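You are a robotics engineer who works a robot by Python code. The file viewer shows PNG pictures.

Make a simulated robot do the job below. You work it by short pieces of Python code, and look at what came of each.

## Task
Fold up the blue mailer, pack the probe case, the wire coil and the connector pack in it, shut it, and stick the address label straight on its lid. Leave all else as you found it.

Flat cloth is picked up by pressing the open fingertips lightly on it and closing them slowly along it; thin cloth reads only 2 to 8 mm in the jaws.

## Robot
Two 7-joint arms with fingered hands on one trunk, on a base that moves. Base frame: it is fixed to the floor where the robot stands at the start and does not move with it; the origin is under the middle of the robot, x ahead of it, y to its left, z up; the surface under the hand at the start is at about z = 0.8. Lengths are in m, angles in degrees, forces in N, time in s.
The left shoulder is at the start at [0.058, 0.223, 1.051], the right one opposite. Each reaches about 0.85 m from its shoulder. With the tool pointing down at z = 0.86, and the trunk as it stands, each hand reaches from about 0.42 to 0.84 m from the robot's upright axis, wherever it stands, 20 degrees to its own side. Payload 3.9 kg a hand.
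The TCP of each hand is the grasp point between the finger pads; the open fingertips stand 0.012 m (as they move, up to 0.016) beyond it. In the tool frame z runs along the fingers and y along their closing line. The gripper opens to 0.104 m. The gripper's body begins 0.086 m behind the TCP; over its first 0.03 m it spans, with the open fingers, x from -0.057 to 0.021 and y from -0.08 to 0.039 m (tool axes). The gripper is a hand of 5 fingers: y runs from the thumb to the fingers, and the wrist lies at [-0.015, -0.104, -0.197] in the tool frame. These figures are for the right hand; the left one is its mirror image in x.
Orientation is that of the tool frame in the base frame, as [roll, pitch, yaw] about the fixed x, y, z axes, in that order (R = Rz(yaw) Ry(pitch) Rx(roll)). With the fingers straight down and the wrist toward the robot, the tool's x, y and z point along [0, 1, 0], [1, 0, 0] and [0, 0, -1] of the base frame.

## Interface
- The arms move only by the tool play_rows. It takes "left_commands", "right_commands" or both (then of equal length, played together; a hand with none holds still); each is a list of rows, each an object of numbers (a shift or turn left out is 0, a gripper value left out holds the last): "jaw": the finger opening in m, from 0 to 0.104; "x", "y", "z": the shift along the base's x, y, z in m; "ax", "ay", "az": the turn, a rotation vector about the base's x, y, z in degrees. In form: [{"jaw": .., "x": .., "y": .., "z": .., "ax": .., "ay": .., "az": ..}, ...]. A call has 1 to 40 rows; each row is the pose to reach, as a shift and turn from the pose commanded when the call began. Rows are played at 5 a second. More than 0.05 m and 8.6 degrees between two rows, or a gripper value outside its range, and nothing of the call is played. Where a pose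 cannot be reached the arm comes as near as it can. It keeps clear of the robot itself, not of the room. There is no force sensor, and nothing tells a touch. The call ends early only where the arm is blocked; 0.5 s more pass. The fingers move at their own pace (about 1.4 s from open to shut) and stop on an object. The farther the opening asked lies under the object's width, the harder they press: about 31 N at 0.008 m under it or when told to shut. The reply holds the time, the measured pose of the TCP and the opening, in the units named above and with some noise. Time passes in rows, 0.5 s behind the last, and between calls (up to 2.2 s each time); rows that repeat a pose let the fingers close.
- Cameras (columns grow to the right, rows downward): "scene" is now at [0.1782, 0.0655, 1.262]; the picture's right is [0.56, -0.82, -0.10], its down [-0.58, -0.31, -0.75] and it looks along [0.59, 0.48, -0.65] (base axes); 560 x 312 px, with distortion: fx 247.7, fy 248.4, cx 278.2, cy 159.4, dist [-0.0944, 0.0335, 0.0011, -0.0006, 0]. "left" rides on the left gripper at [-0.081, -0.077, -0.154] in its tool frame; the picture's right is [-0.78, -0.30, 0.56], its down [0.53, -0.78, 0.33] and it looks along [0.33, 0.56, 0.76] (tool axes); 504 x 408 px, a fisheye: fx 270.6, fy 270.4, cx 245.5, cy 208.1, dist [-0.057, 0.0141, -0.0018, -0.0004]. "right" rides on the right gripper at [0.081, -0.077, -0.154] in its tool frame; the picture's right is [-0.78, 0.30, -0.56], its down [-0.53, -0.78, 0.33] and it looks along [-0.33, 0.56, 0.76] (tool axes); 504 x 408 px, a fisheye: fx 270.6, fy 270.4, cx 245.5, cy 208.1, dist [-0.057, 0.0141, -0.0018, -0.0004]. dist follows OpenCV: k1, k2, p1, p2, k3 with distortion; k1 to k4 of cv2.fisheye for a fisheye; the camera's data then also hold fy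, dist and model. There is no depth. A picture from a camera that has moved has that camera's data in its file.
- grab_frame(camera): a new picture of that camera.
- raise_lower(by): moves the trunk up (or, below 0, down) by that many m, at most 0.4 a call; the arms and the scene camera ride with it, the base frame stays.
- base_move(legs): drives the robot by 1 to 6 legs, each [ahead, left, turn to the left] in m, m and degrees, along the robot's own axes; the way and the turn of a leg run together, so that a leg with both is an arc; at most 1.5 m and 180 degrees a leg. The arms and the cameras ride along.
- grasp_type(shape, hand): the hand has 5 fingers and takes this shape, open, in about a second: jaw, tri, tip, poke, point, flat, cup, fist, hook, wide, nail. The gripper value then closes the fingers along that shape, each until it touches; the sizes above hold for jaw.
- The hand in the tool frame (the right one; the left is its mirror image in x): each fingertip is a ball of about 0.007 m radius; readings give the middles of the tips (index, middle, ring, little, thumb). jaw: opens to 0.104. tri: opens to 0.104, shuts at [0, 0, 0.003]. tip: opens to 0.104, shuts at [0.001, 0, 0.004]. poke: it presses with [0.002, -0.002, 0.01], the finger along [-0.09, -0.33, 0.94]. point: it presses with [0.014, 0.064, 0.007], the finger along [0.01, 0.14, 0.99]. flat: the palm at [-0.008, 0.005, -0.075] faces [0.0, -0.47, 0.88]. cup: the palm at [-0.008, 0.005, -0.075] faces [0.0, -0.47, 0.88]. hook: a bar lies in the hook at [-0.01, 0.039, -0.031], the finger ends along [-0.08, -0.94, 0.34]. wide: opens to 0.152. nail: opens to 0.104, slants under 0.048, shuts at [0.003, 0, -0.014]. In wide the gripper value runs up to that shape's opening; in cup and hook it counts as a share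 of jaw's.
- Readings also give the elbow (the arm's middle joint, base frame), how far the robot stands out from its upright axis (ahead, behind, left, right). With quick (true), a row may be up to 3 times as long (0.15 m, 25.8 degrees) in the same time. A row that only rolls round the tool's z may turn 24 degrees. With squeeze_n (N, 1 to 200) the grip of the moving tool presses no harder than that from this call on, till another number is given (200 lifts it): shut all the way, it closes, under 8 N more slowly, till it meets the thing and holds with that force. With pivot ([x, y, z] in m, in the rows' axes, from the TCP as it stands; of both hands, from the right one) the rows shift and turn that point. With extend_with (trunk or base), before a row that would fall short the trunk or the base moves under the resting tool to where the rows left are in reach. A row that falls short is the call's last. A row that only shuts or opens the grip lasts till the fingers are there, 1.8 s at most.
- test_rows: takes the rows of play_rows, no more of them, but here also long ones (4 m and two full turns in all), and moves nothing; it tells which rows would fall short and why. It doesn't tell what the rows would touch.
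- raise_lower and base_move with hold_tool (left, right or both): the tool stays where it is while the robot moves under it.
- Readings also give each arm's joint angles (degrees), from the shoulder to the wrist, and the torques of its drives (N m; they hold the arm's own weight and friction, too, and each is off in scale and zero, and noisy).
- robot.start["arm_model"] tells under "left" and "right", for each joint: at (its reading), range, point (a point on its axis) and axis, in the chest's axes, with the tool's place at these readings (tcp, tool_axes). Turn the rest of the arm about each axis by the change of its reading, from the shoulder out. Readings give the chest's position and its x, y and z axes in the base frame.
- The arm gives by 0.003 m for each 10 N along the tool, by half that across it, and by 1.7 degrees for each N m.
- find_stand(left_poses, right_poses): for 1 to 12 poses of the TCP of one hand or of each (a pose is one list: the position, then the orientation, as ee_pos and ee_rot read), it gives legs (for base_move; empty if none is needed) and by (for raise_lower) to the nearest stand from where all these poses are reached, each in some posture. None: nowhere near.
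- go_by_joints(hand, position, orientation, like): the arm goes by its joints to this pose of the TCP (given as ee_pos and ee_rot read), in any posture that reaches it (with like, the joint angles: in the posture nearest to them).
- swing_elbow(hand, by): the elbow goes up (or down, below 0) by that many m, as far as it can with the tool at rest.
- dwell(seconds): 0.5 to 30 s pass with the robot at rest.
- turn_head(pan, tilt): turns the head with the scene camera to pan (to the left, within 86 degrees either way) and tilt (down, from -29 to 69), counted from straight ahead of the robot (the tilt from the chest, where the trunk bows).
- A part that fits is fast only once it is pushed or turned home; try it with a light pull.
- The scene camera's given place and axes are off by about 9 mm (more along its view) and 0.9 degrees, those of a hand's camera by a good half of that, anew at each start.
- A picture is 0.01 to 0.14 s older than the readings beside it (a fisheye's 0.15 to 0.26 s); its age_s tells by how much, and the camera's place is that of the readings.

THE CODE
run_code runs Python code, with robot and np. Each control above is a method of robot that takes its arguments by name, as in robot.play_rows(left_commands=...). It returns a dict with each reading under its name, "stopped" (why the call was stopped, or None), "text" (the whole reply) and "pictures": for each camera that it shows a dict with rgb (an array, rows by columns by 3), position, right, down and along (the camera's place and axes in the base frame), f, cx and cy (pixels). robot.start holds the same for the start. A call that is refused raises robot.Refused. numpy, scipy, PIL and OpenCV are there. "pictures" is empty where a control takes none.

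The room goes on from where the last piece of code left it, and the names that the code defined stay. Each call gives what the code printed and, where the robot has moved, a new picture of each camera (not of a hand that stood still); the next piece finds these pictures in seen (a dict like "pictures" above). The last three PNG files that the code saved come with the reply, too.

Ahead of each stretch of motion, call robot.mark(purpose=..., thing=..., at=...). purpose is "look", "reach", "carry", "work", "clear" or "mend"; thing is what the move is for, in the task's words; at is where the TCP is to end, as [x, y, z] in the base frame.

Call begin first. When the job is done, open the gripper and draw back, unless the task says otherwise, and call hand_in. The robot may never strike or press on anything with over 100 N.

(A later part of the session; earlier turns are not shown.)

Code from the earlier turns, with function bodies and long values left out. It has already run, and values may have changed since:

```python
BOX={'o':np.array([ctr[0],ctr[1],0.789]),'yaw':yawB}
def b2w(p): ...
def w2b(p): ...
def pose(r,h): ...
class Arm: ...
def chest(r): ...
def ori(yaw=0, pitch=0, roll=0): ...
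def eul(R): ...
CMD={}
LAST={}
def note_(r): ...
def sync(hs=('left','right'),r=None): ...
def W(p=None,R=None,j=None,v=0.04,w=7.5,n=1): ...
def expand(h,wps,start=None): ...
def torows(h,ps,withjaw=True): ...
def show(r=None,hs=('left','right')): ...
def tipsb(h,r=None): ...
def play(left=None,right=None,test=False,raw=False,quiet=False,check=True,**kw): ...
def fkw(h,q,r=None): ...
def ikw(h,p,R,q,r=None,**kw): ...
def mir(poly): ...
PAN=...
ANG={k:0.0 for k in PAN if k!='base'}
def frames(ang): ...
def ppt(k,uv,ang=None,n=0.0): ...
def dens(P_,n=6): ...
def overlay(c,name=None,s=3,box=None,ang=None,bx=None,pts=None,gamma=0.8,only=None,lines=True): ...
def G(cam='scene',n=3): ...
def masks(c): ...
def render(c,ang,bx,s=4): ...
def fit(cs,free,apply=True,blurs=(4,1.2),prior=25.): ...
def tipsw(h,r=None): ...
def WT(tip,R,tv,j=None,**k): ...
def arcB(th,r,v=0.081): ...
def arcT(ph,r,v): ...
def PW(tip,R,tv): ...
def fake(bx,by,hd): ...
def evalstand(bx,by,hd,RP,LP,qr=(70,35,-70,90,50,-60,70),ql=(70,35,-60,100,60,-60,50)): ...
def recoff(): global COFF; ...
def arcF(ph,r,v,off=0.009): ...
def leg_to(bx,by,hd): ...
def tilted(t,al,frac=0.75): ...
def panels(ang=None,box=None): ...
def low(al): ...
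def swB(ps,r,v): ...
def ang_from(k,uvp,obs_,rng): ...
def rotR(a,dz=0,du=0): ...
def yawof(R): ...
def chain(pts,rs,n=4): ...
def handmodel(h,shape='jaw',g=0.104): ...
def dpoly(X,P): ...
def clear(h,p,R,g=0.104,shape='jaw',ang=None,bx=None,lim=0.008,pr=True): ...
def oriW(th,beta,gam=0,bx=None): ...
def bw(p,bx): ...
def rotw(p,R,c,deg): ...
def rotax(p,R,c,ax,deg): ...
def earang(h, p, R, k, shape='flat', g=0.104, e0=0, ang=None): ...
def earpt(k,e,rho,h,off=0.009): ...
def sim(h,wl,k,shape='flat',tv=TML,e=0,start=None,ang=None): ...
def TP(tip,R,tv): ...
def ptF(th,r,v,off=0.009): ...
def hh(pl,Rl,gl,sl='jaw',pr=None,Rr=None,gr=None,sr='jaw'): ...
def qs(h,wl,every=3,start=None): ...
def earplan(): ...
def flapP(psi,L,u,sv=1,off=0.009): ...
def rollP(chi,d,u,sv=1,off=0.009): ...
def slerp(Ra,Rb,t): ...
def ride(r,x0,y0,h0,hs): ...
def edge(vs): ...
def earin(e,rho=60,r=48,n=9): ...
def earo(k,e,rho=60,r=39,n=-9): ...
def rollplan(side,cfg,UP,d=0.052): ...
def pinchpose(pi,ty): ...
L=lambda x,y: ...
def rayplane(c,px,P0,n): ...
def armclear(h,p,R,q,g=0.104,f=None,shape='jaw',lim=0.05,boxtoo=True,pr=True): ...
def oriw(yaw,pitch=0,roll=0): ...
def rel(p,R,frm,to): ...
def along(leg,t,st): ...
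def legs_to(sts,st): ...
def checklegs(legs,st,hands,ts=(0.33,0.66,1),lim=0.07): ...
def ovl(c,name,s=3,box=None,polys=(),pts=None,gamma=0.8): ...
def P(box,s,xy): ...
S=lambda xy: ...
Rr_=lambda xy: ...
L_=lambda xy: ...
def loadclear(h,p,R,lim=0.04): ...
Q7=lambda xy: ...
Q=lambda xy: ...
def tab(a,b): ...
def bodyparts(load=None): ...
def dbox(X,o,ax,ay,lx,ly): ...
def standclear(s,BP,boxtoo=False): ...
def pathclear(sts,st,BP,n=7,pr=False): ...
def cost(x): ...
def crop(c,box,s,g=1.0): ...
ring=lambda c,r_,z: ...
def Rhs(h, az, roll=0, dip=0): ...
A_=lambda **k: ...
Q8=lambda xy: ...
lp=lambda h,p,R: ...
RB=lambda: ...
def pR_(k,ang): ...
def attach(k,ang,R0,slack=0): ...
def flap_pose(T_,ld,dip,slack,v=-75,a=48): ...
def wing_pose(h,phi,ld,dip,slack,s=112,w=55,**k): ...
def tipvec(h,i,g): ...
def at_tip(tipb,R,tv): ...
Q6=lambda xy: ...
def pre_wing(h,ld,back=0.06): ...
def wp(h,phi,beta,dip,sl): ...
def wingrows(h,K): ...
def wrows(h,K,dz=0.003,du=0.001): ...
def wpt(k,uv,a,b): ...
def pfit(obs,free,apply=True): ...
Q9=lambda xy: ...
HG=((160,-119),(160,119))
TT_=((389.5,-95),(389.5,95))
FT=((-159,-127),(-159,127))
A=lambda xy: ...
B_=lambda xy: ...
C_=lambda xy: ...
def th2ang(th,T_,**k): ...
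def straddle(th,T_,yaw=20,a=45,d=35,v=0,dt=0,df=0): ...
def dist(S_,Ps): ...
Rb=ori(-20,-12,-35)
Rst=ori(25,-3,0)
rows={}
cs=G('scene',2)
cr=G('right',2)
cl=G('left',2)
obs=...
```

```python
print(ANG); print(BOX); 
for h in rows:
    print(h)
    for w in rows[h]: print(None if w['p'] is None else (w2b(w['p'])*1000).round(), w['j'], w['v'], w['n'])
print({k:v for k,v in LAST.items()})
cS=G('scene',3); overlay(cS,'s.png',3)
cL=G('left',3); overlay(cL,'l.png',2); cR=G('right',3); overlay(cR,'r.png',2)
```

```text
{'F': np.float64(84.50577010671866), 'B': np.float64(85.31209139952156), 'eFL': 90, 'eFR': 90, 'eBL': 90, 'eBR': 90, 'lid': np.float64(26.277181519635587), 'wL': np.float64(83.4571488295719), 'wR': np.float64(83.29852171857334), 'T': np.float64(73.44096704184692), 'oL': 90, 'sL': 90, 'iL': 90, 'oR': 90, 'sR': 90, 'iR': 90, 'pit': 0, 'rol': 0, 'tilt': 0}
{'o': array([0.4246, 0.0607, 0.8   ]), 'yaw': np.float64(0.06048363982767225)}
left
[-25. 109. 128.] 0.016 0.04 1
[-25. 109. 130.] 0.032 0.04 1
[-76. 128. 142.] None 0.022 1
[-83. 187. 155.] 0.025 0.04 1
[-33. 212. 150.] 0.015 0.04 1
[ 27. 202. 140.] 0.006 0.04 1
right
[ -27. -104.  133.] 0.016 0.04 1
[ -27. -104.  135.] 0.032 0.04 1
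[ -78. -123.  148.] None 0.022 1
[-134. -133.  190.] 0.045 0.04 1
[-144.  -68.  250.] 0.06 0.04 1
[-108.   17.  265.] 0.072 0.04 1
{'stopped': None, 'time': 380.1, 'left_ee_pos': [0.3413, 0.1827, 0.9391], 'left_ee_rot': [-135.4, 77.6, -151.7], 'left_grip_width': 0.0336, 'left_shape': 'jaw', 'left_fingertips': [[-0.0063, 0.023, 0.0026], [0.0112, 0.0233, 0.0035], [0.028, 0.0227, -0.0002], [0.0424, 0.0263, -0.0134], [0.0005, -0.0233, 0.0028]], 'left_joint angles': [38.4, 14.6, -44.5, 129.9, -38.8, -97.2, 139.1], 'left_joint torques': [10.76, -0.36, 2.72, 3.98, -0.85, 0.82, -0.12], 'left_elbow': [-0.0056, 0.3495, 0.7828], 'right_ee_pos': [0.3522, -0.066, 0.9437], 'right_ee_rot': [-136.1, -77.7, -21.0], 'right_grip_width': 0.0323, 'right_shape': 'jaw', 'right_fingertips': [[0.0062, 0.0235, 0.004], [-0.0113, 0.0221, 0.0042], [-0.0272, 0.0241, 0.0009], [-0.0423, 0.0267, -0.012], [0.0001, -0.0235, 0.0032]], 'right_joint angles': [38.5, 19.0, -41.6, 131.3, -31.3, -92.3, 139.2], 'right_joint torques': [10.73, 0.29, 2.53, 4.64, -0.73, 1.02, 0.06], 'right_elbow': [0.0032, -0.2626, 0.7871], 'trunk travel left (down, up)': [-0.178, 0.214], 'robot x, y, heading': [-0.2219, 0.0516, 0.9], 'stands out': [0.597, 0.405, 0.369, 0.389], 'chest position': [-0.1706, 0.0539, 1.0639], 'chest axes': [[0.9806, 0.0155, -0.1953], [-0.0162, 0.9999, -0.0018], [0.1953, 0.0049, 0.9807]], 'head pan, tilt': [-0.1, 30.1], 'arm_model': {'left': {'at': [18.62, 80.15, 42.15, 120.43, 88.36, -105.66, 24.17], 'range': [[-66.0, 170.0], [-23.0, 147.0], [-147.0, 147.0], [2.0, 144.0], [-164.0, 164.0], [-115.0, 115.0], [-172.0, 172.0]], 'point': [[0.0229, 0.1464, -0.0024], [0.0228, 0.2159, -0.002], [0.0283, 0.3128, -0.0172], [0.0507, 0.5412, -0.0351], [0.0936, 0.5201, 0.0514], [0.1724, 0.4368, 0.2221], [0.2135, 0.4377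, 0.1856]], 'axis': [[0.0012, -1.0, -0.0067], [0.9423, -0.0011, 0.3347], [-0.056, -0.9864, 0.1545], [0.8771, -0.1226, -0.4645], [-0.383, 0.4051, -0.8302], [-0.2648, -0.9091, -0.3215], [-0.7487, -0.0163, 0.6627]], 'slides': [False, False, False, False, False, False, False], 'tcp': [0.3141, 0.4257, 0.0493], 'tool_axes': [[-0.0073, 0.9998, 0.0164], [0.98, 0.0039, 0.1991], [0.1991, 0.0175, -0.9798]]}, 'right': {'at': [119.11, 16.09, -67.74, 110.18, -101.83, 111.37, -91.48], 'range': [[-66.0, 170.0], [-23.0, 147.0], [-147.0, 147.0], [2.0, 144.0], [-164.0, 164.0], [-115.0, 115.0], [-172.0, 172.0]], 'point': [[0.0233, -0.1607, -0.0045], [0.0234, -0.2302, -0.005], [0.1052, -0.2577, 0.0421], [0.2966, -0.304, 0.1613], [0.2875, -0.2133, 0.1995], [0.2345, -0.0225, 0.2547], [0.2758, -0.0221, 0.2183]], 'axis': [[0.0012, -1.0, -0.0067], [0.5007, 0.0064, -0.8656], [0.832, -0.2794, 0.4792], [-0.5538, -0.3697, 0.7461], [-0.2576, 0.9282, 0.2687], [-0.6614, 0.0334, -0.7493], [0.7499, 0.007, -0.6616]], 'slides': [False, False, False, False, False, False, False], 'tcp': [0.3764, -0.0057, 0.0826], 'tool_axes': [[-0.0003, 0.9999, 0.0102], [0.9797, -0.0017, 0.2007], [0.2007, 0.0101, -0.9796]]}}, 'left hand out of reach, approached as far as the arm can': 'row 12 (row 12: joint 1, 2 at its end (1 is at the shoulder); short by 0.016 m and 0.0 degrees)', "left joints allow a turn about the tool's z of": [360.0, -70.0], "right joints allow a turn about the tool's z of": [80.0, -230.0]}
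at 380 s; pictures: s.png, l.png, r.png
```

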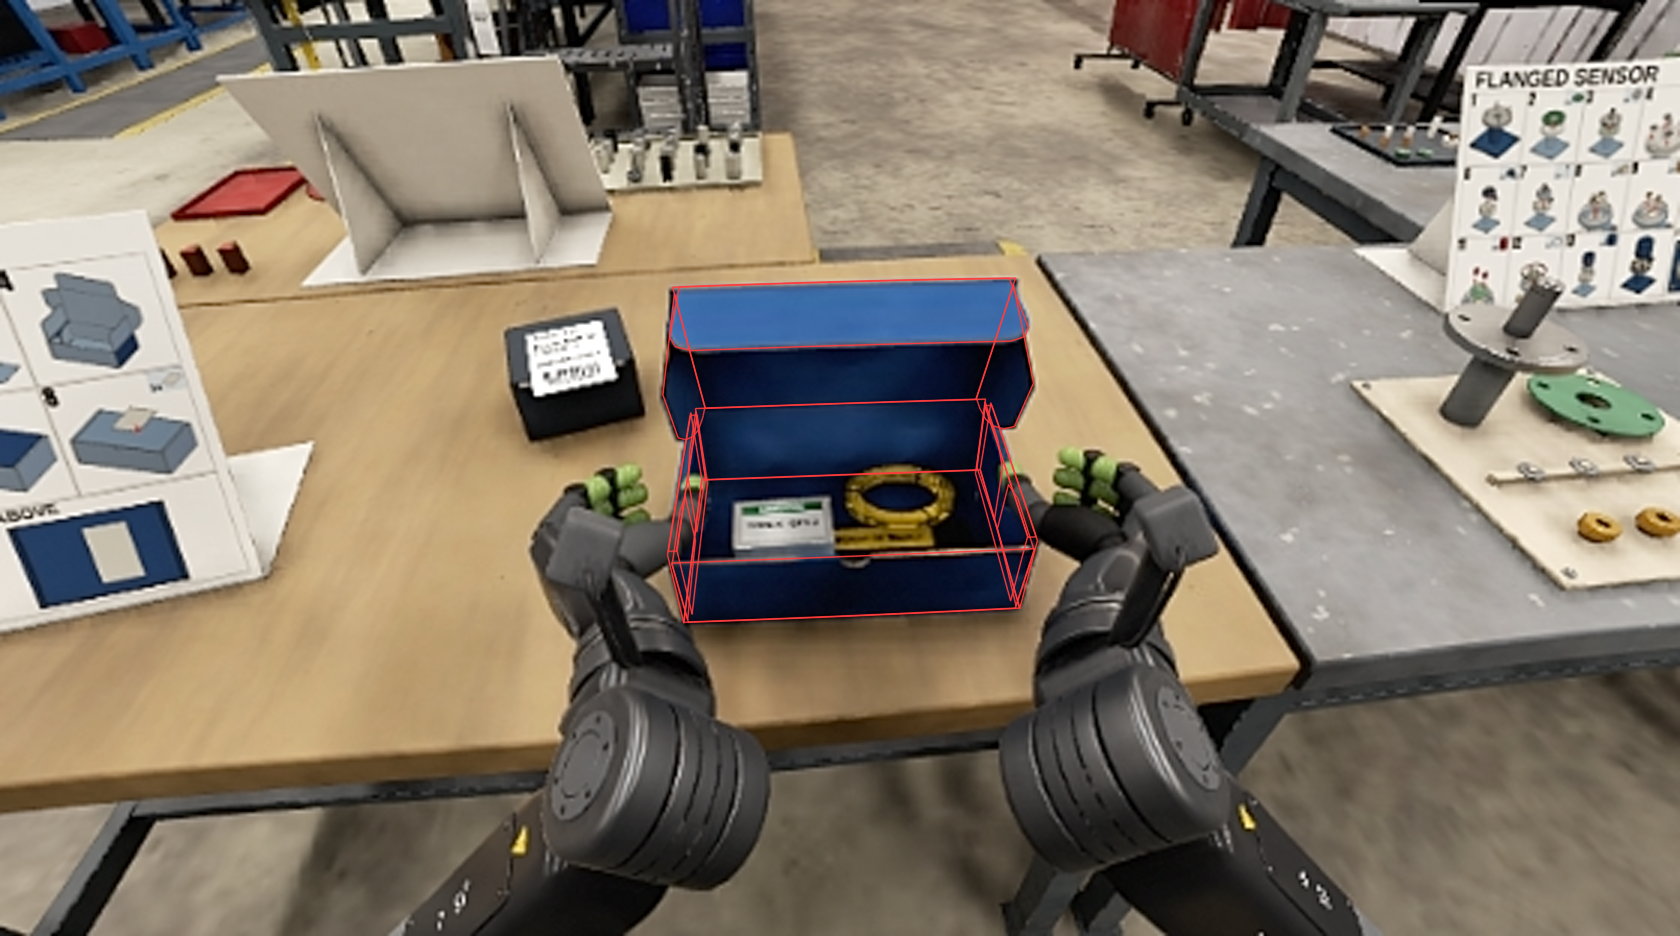

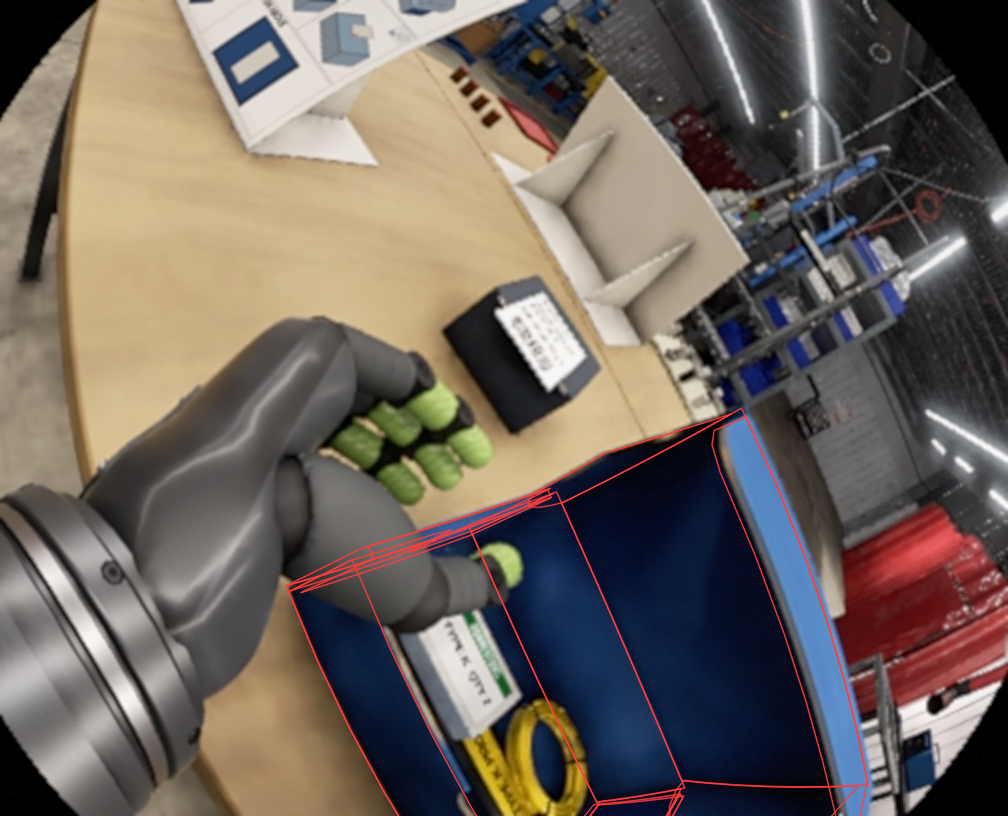

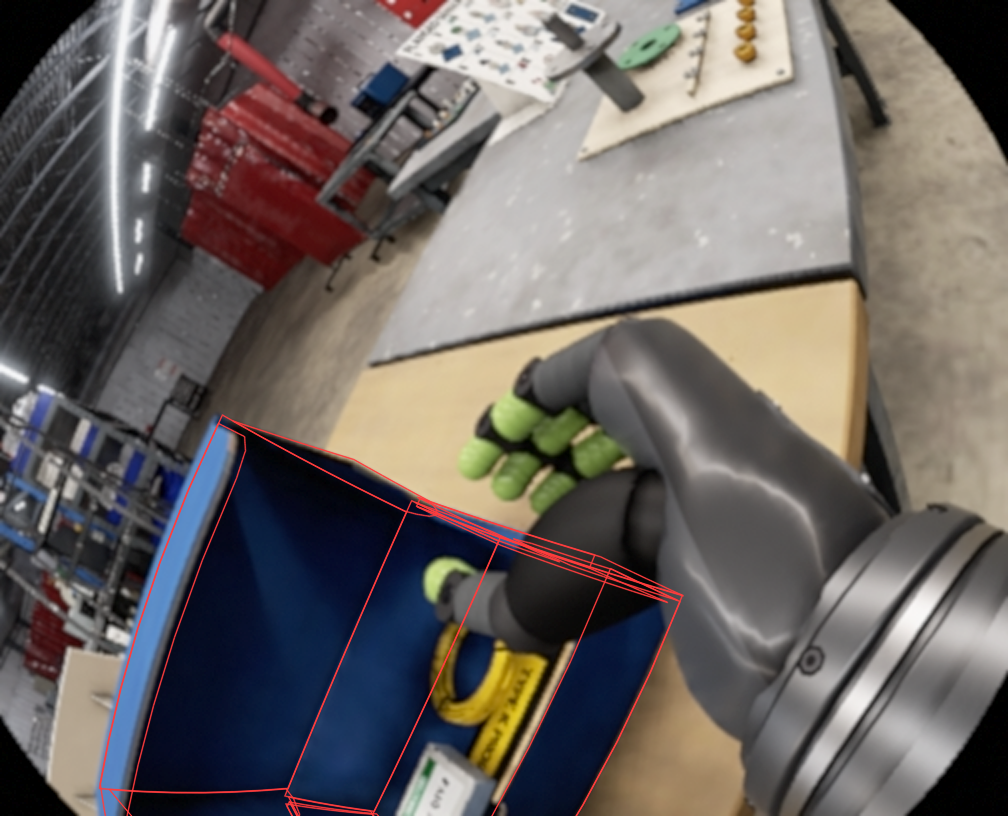

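```python
for h in ('left','right'):
    print(h)
    for i,(p,R,j) in enumerate(expand(h,rows[h][3:])):
        o=clear(h,p,R,j,lim=0.025,pr=False)
        print(i,(w2b(p)*1000).round(),round(j,3),o)
for th,T_ in [(68,73),(60,70),(52,68),(44,72),(37,86),(31,102),(26,102),(20,101)]:
    p,R,g,ang,pit=straddle(th,T_,yaw=25)
    print(th,T_,(w2b(p)*1000).round(),'g',round(g,3),'pit',round(pit,1),'ridge',(ppt('lid',(317,0),ang)*1000).round(),'tip',(ppt('T',(389.5,0),ang)*1000).round(), clear('right',p,R,g,ang=ang,lim=0.004,pr=False))
print(panels().keys())
for k in ('wL','T','lid','F'): print(k,PAN[k])
```

```text
left
0 [-77. 140. 145.] 0.031 []
1 [-79. 152. 147.] 0.029 []
2 [-80. 163. 150.] 0.028 []
3 [-82. 175. 152.] 0.026 []
4 [-83. 187. 155.] 0.025 []
5 [-75. 191. 154.] 0.023 []
6 [-67. 195. 153.] 0.022 []
7 [-58. 199. 153.] 0.02 []
8 [-50. 203. 152.] 0.018 []
9 [-42. 208. 151.] 0.017 []
10 [-33. 212. 150.] 0.015 []
11 [-21. 210. 148.] 0.013 []
12 [ -9. 208. 146.] 0.011 []
13 [  3. 206. 144.] 0.01 []
14 [ 15. 204. 142.] 0.008 []
15 [ 27. 202. 140.] 0.006 []
right
0 [ -89. -125.  156.] 0.035 []
1 [-100. -127.  165.] 0.037 []
2 [-112. -129.  173.] 0.04 []
3 [-123. -131.  182.] 0.042 []
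4 [-134. -133.  190.] 0.045 []
5 [-135. -124.  199.] 0.047 []
6 [-137. -115.  207.] 0.049 []
7 [-138. -105.  216.] 0.051 []
8 [-139.  -96.  224.] 0.054 []
9 [-141.  -87.  233.] 0.056 []
10 [-142.  -77.  241.] 0.058 []
11 [-144.  -68.  250.] 0.06 []
12 [-138.  -54.  252.] 0.062 []
13 [-132.  -40.  255.] 0.064 []
14 [-126.  -26.  258.] 0.066 []
15 [-120.  -12.  260.] 0.068 []
16 [-114.    3.  262.] 0.07 []
17 [-108.   17.  265.] 0.072 []
68 73 [ 21.  17. 214.] g 0.068 pit -23.9 ridge [ 30.   0. 224.] tip [-42.   0. 218.] [('index', 'lid', 0), ('thumb', 'T', 1)]
60 70 [  2.  18. 204.] g 0.07 pit -18.2 ridge [ 10.   0. 214.] tip [-61.   0. 202.] [('index', 'lid', 0), ('thumb', 'T', 1)]
52 68 [-14.  18. 192.] g 0.071 pit -12.1 ridge [ -8.   0. 202.] tip [-78.   0. 182.] [('index', 'lid', 0), ('thumb', 'T', 1)]
44 72 [-29.  18. 175.] g 0.07 pit -3.1 ridge [-24.   0. 188.] tip [-88.   0. 153.] [('index', 'lid', 0), ('thumb', 'T', 1)]
37 86 [-37.  17. 155.] g 0.065 pit 10.1 ridge [-37.   0. 173.] tip [-84.   0. 118.] [('index', 'lid', 0), ('middle', 'lid', 4), ('thumb', 'T', 1)]
31 102 [-39.  14. 137.] g 0.057 pit 23.8 ridge [-46.   0. 159.] tip [-69.   0.  91.] [('index', 'lid', 0), ('middle', 'lid', 3), ('thumb', 'T', 1)]
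26 102 [-44.  13. 125.] g 0.056 pit 28.4 ridge [-52.   0. 147.] tip [-70.   0.  77.] [('index', 'lid', 0), ('middle', 'lid', 3), ('thumb', 'T', 1)]
20 101 [-48.  12. 111.] g 0.056 pit 33.4 ridge [-59.   0. 132.] tip [-70.   0.  61.] [('index', 'lid', 0), ('middle', 'lid', 2), ('thumb', 'T', 1)]
dict_keys(['base', 'F', 'B', 'eFL', 'eFR', 'eBL', 'eBR', 'lid', 'wL', 'wR', 'T', 'oL', 'sL', 'iL', 'oR', 'sR', 'iR'])
wL ('lid', (0, 119), (1, 0), [(162, 119), (163, 130), (170, 146), (183, 160), (205, 176), (229, 188), (288, 188), (310, 119)])
T ('lid', (317, 0), (0, -1), [(317, -114.5), (317, 114.5), (375, 114.5), (385, 110), (389.5, 100), (389.5, -100), (385, -110), (375, -114.5)])
lid ('B', (160, 0), (0, -1), [(160, -119), (160, 119), (317, 119), (317, -119)])
F ('base', (-82, 0), (0, 1), [(-82, -127.5), (-82, 127.5), (-159, 127.5), (-159, -127.5)])
at 380 s; pictures: none, as the robot has not moved
```

```python
# joints along the withdrawal
qe={}
for h in ('left','right'):
    q=np.array(LAST[h+'_joint angles'])
    for (p,R,j) in expand(h,rows[h][3:]):
        q,e,a,Ps=ikw(h,p,R,q,it=40)
    qe[h]=q; print(h,q.round(),e)
for sx in (-0.13,-0.11):
    f=fake(sx,0.055,1)
    print('stand',sx,'edge dist',0.265-0.113*(0.06)-sx)
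    q=qe['right']
    for (pb,pit) in [((0.015,0.017,0.262),-3),((0.015,0.017,0.245),-8),((0.010,0.017,0.225),-12)]:
        q,e,a,Ps=ikw('right',b2w(pb),ori(25,pit,0),q,f,it=80); print(pb,pit,q.round(),round(e,4))
    for th,T_ in [(68,73),(60,70),(52,68),(44,72),(37,86),(31,102),(26,102),(20,101)]:
        p,R,g,ang,pit=straddle(th,T_,yaw=25)
        q,e,a,Ps=ikw('right',p,R,q,f,it=80); print(th,T_,q.round(),round(e,4),Ps[3].round(2))
    Rb=ori(-20,-12,-35); q=qe['left']
    for tb in [(0.11,0.19,0.135),(0.125,0.15,0.11),(0.12,0.09,0.08),(0.10,0.035,0.068),(0.0915,0.035,0.068)]:
        p=at_tip(tb,Rb,tipvec('left',4,0.006))
        q=armclear('left',p,Rb,q,0.006,f,lim=0.02)
```

```text
left [ 93.  39. -61.  61. 100. -78.  18.] 1.66246344375873e-16
right [126.  21. -83.  92.  90. -82.  47.] 1.9006110469902328e-16
stand -0.13 edge dist 0.38822
(0.015, 0.017, 0.262) -3 [123.  19. -83.  85.  88. -81.  42.] 0.0
(0.015, 0.017, 0.245) -8 [123.  17. -85.  81.  92. -82.  40.] 0.0
(0.01, 0.017, 0.225) -12 [122.  16. -87.  80.  94. -83.  39.] 0.0
68 73 [119.   7. -86.  63.  97. -93.  30.] 0.0 [ 0.27 -0.18  1.16]
60 70 [121.  13. -89.  77.  97. -86.  38.] 0.0 [ 0.27 -0.22  1.16]
52 68 [120.  18. -88.  90.  91. -81.  45.] 0.0 [ 0.26 -0.24  1.15]
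44 72 [116.  24. -85. 103.  79. -78.  55.] 0.0 [ 0.26 -0.27  1.13]
37 86 [108.  29. -82. 118.  59. -75.  65.] 0.0 [ 0.26 -0.3   1.09]
31 102 [ 94.  33. -77. 129.  35. -76.  69.] 0.0 [ 0.25 -0.32  1.02]
26 102 [ 85.  33. -74. 132.  25. -77.  68.] 0.0 [ 0.24 -0.32  0.98]
20 101 [ 72.  33. -68. 135.  13. -77.  62.] 0.0 [ 0.22 -0.32  0.92]
left [ 92.  37. -61.  61.  99. -77.  19.] e0.000 elbow [0.22 0.47 1.02] {}
left [ 90.  31. -60.  58.  96. -75.  19.] e0.000 elbow [0.24 0.44 1.01] {'little': ('dispT', 0.016)}
left [ 87.  27. -61.  61.  91. -70.  25.] e0.000 elbow [0.25 0.42 0.99] {}
left [ 86.  24. -64.  67.  87. -66.  33.] e0.000 elbow [0.25 0.4  0.98] {'thumb': ('B', 0.003)}
left [ 86.  25. -65.  70.  87. -66.  35.] e0.000 elbow [0.25 0.41 0.98] {'index': ('B', 0.015), 'middle': ('B', 0.018), 'thumb': ('B', -0.005)}
stand -0.11 edge dist 0.36822
(0.015, 0.017, 0.262) -3 [125.  20. -83.  89.  89. -81.  45.] 0.0
(0.015, 0.017, 0.245) -8 [124.  18. -85.  86.  92. -82.  43.] 0.0
(0.01, 0.017, 0.225) -12 [124.  17. -87.  85.  95. -83.  43.] 0.0
68 73 [121.  10. -86.  69.  99. -93.  34.] 0.0 [ 0.29 -0.19  1.16]
60 70 [122.  15. -89.  82.  98. -85.  41.] 0.0 [ 0.28 -0.23  1.17]
52 68 [121.  20. -88.  94.  92. -81.  49.] 0.0 [ 0.28 -0.25  1.16]
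44 72 [117.  24. -86. 107.  80. -78.  59.] 0.0 [ 0.28 -0.28  1.14]
37 86 [110.  30. -83. 122.  60. -76.  69.] 0.0 [ 0.28 -0.3   1.1 ]
31 102 [ 96.  33. -80. 132.  35. -78.  73.] 0.0 [ 0.27 -0.32  1.03]
26 102 [ 87.  34. -77. 136.  25. -80.  72.] 0.0 [ 0.26 -0.32  0.99]
20 101 [ 73.  33. -70. 138.  12. -81.  65.] 0.0 [ 0.24 -0.32  0.92]
left [ 91.  41. -61.  69. 100. -76.  22.] e0.000 elbow [0.23 0.49 1.02] {}
left [ 89.  35. -61.  66.  96. -73.  23.] e0.000 elbow [0.25 0.46 1.  ] {'little': ('dispT', 0.016)}
left [ 86.  30. -62.  68.  91. -69.  29.] e0.000 elbow [0.26 0.44 0.99] {}
left [ 85.  27. -65.  74.  87. -65.  38.] e0.000 elbow [0.26 0.42 0.98] {'thumb': ('B', 0.003)}
left [ 85.  28. -65.  76.  86. -65.  39.] e0.000 elbow [0.26 0.42 0.98] {'index': ('B', 0.015), 'middle': ('B', 0.018), 'thumb': ('B', -0.005)}
at 380 s; pictures: none, as the robot has not moved
```

```python
robot.mark(purpose='reach',thing='blue mailer lid',at=[float(x) for x in b2w((-0.016,0.013,0.265))])
r=play(left=rows['left'][3:],right=rows['right'][3:])
f=fake(-0.13,0.055,1)
# clearance on the drive
for h in ('left','right'):
    p,R=pose(LAST,h)
    for d in (0,0.045,0.092):
        armclear(h,p+[d,0.003*d/0.09,0],R,np.array(LAST[h+'_joint angles']),LAST[h+'_grip_width'],fake(-0.2219+d,0.0516,0.9),lim=0.04)
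cS=G('scene',3); overlay(cS,'s.png',3)
```

```text
rows 18 t 384.9
left box [ 26.1 199.2 137.2] err mm [-0.6 -2.5 -2.8] deg [ 0.5  0.4 -0.3] w 0.0064 q [84.9, 34.0, -41.6, 63.3, 85.3, -87.5, 19.1] tq [18.02, 1.93, 5.22, 3.28, 0.46, 0.63, -0.1]
right box [-108.6   16.1  260.7] err mm [-0.1 -0.7 -4.3] deg [-0.1 -0.  -0.1] w 0.0719 q [103.4, 13.7, -52.6, 95.0, 67.2, -104.9, 43.4] tq [15.55, 0.7, 4.47, 0.36, -0.48, 0.88, 0.11]
left [ 93.  39. -62.  62. 100. -78.  19.] e0.000 elbow [0.13 0.47 1.02] {}
left [ 93.  39. -62.  62. 100. -79.  18.] e0.000 elbow [0.17 0.48 1.02] {}
left [ 93.  39. -62.  62. 101. -79.  18.] e0.000 elbow [0.22 0.48 1.02] {'ring': ('label', 0.037), 'little': ('label', 0.04)}
right [126.  22. -83.  93.  90. -82.  47.] e0.000 elbow [ 0.16 -0.27  1.18] {'middle': ('T', 0.037), 'ring': ('T', 0.037)}
right [126.  22. -83.  93.  90. -82.  47.] e0.000 elbow [ 0.2  -0.26  1.18] {'index': ('T', 0.029), 'middle': ('T', 0.027), 'ring': ('T', 0.031)}
right [126.  21. -83.  93.  90. -82.  47.] e0.000 elbow [ 0.25 -0.26  1.18] {'index': ('T', 0.025), 'middle': ('lid', 0.023), 'ring': ('lid', 0.027), 'thumb': ('T', 0.039)}
at 385 s; pictures: scene, right, left, s.png
```

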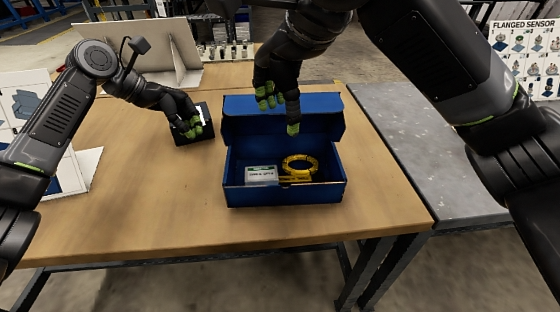

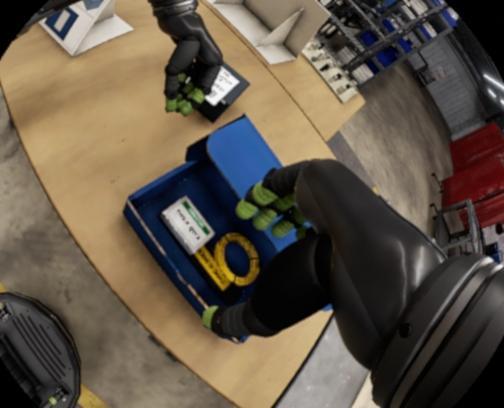

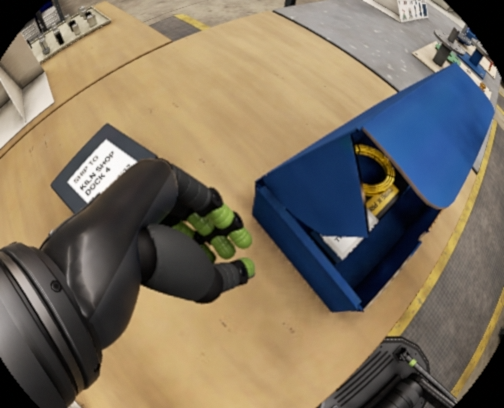

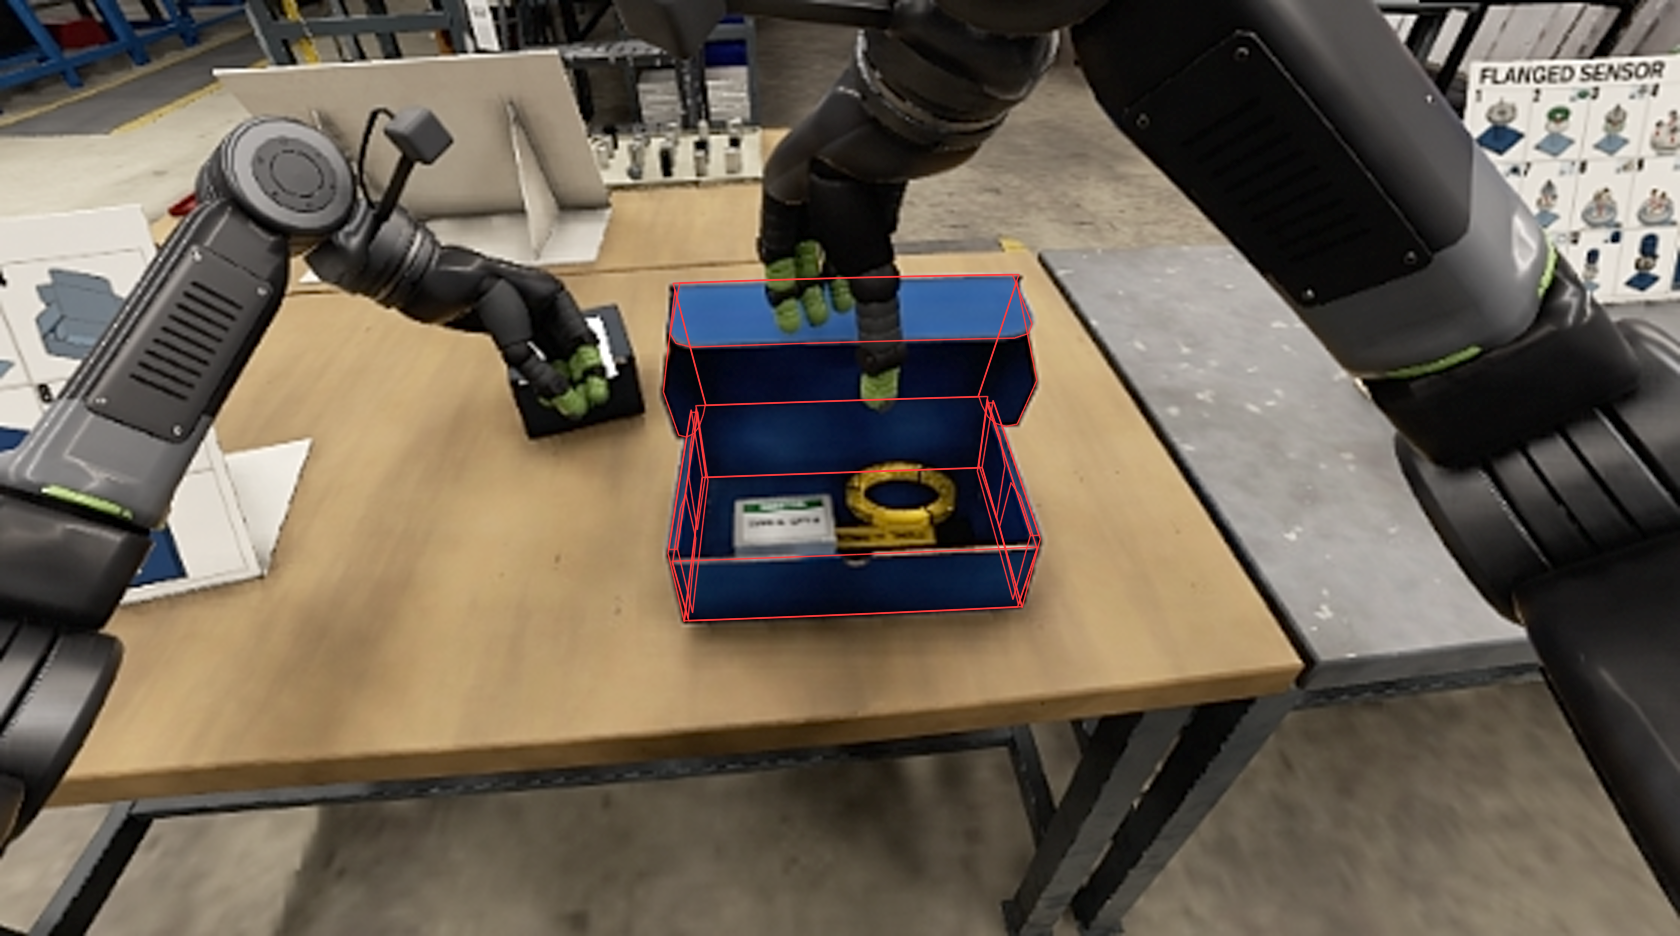

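```python
cL=G('left',4); cR=G('right',4)
overlay(cL,'l.png',5,(230,50,504,330),gamma=0.6,lines=False)
overlay(cL,'l2.png',5,(230,50,504,330),gamma=0.6)
overlay(cR,'r.png',5,(110,100,330,330),gamma=0.6)
```

```text
at 385 s; pictures: l.png, l2.png, r.png
```

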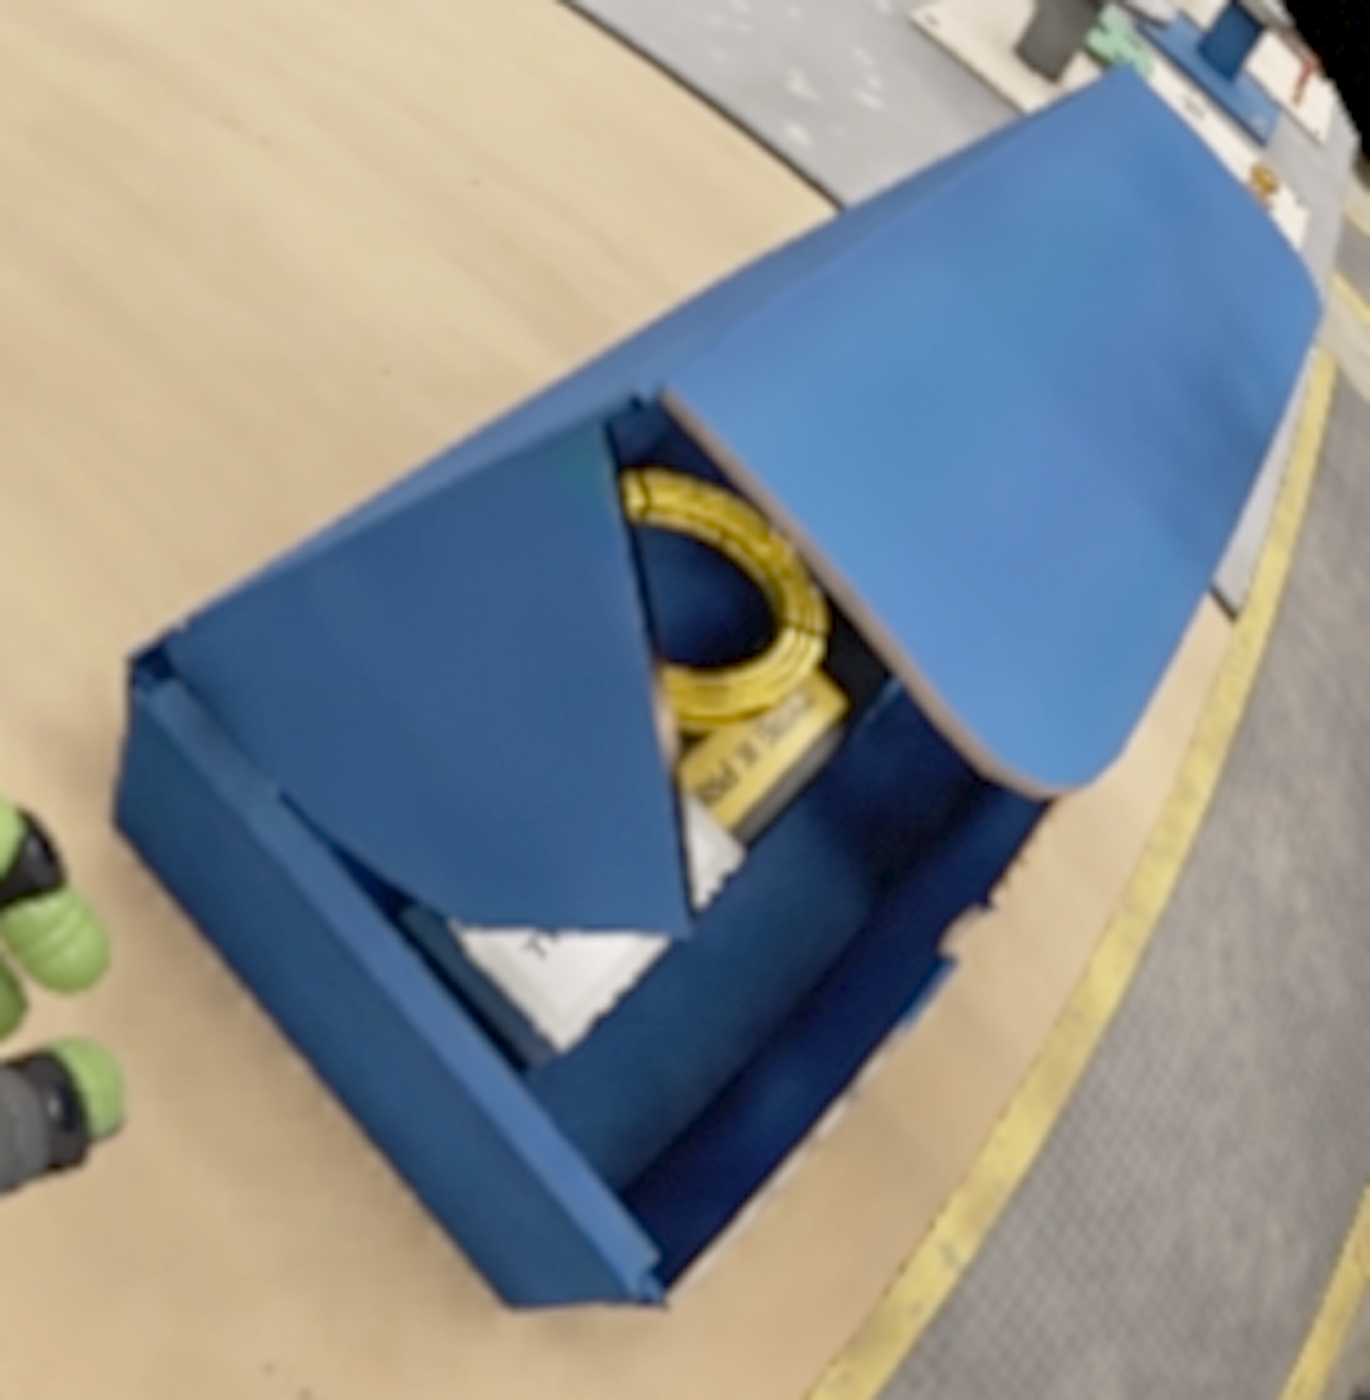

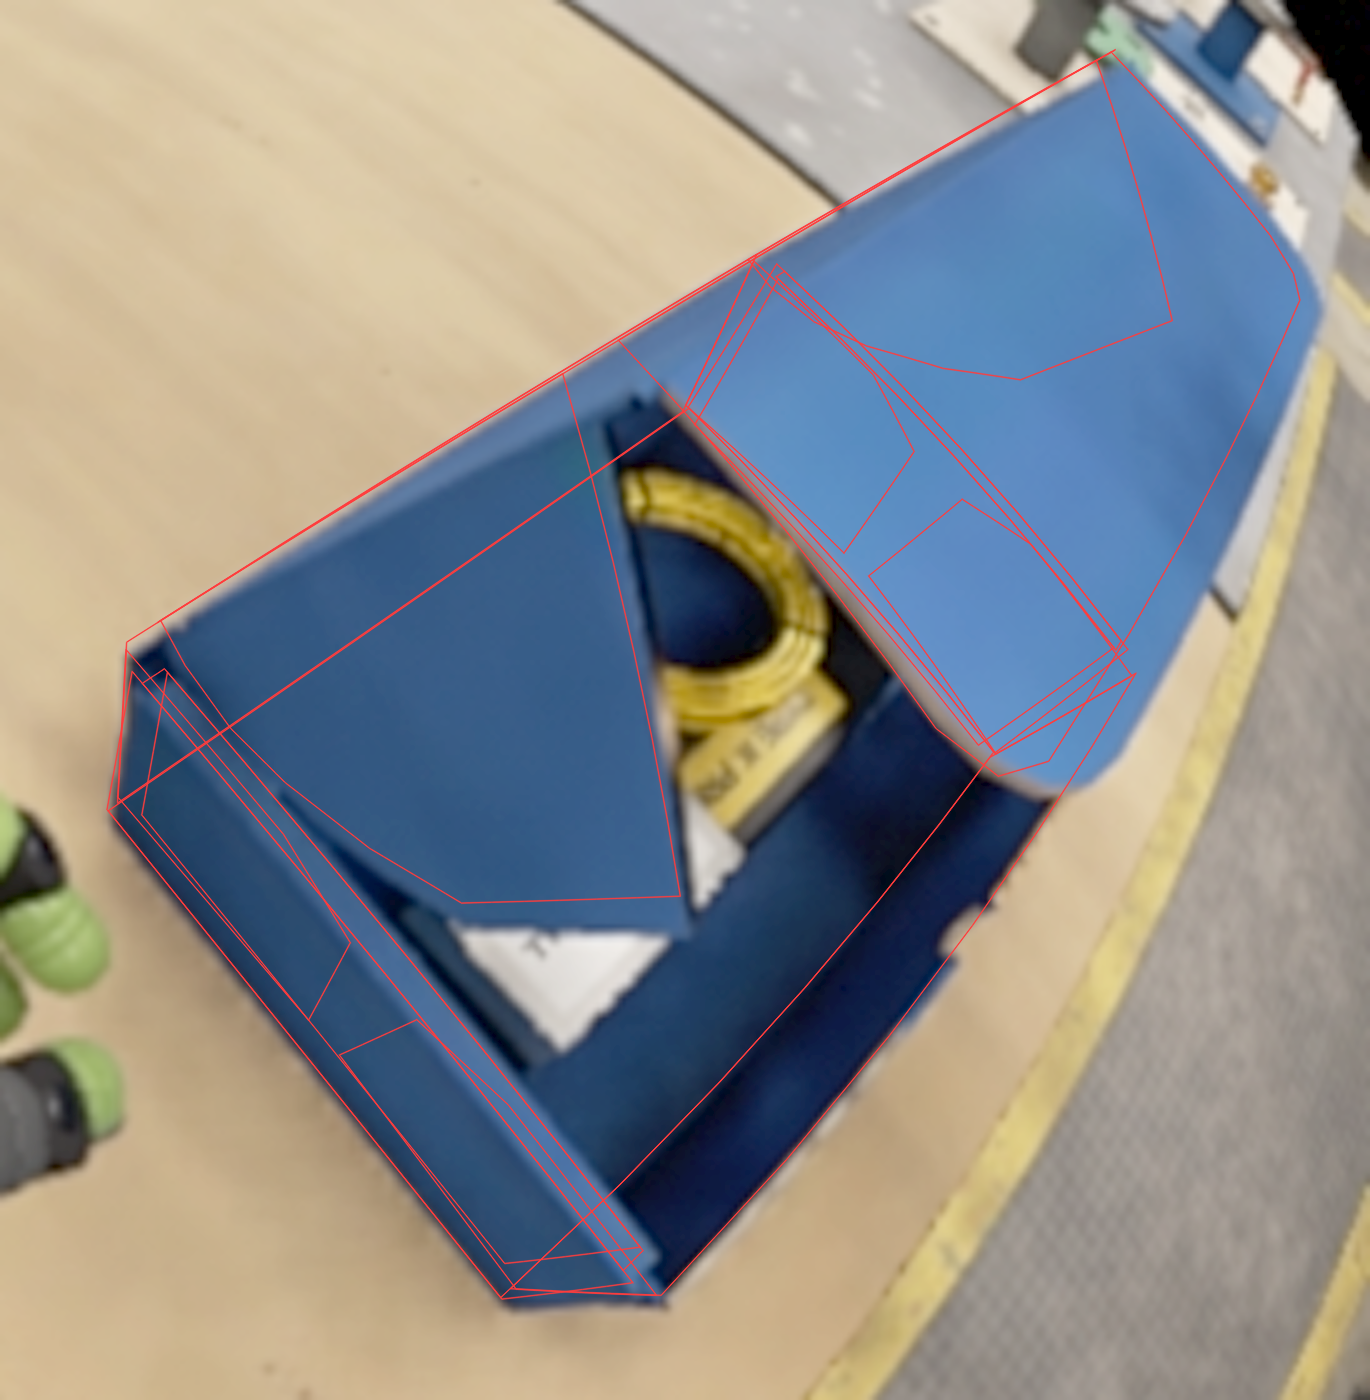

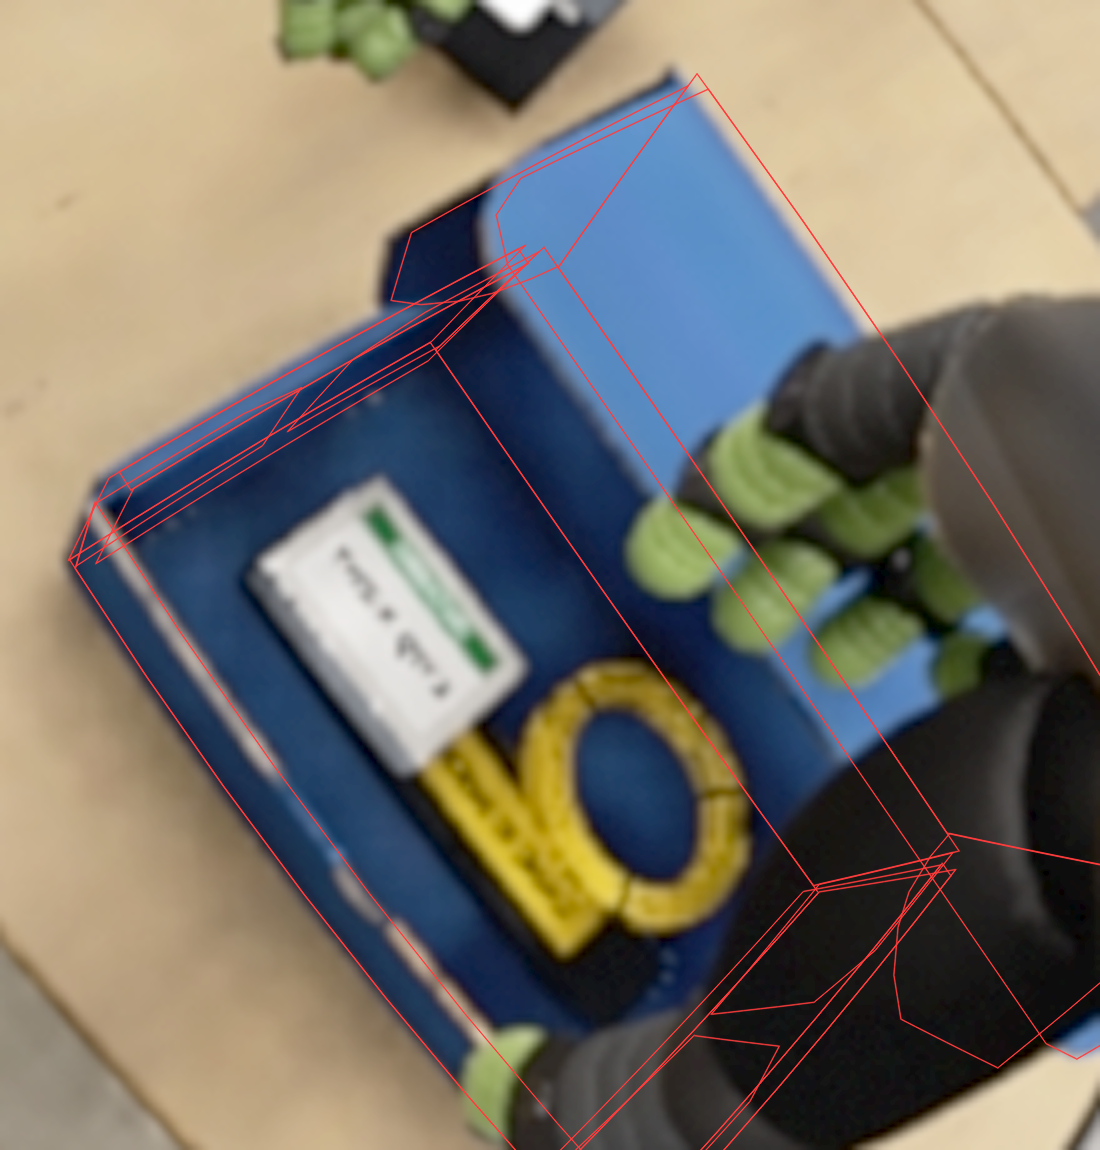

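```python
cL0,cR0,cS0=cL,cR,cS
robot.mark(purpose='reach',thing='blue mailer lid',at=[float(x) for x in b2w((-0.016,0.013,0.262))])
r=note_(robot.base_move(legs=legs_to([(-0.13,0.0535,0.9)],LAST['robot x, y, heading']))); print(r['stopped'],r['robot x, y, heading']); sync(); show(r,['left','right'])
cS=G('scene',4); cL=G('left',4); cR=G('right',4)
overlay(cS,'s.png',6,(190,70,400,290),gamma=0.6); overlay(cL,'l.png',4,(200,80,504,408),gamma=0.6); overlay(cR,'r.png',4,(60,120,330,400),gamma=0.6)
```

```text
None [-0.1303, 0.0543, 0.9]
left box [119.8 199.  136.4] err mm [0. 0. 0.] deg [0. 0. 0.] w 0.0064 q [84.4, 34.4, -41.1, 63.6, 85.6, -87.6, 18.9] tq [17.41, 2.44, 5.04, 3.62, 0.48, 0.58, -0.08]
right box [-14.9  11.7 259.3] err mm [0. 0. 0.] deg [0. 0. 0.] w 0.0719 q [103.7, 13.3, -52.7, 94.9, 67.3, -105.2, 43.3] tq [16.89, 1.12, 4.64, 0.25, -0.49, 0.73, 0.14]
at 387 s; pictures: scene, right, left, s.png, l.png, r.png
```

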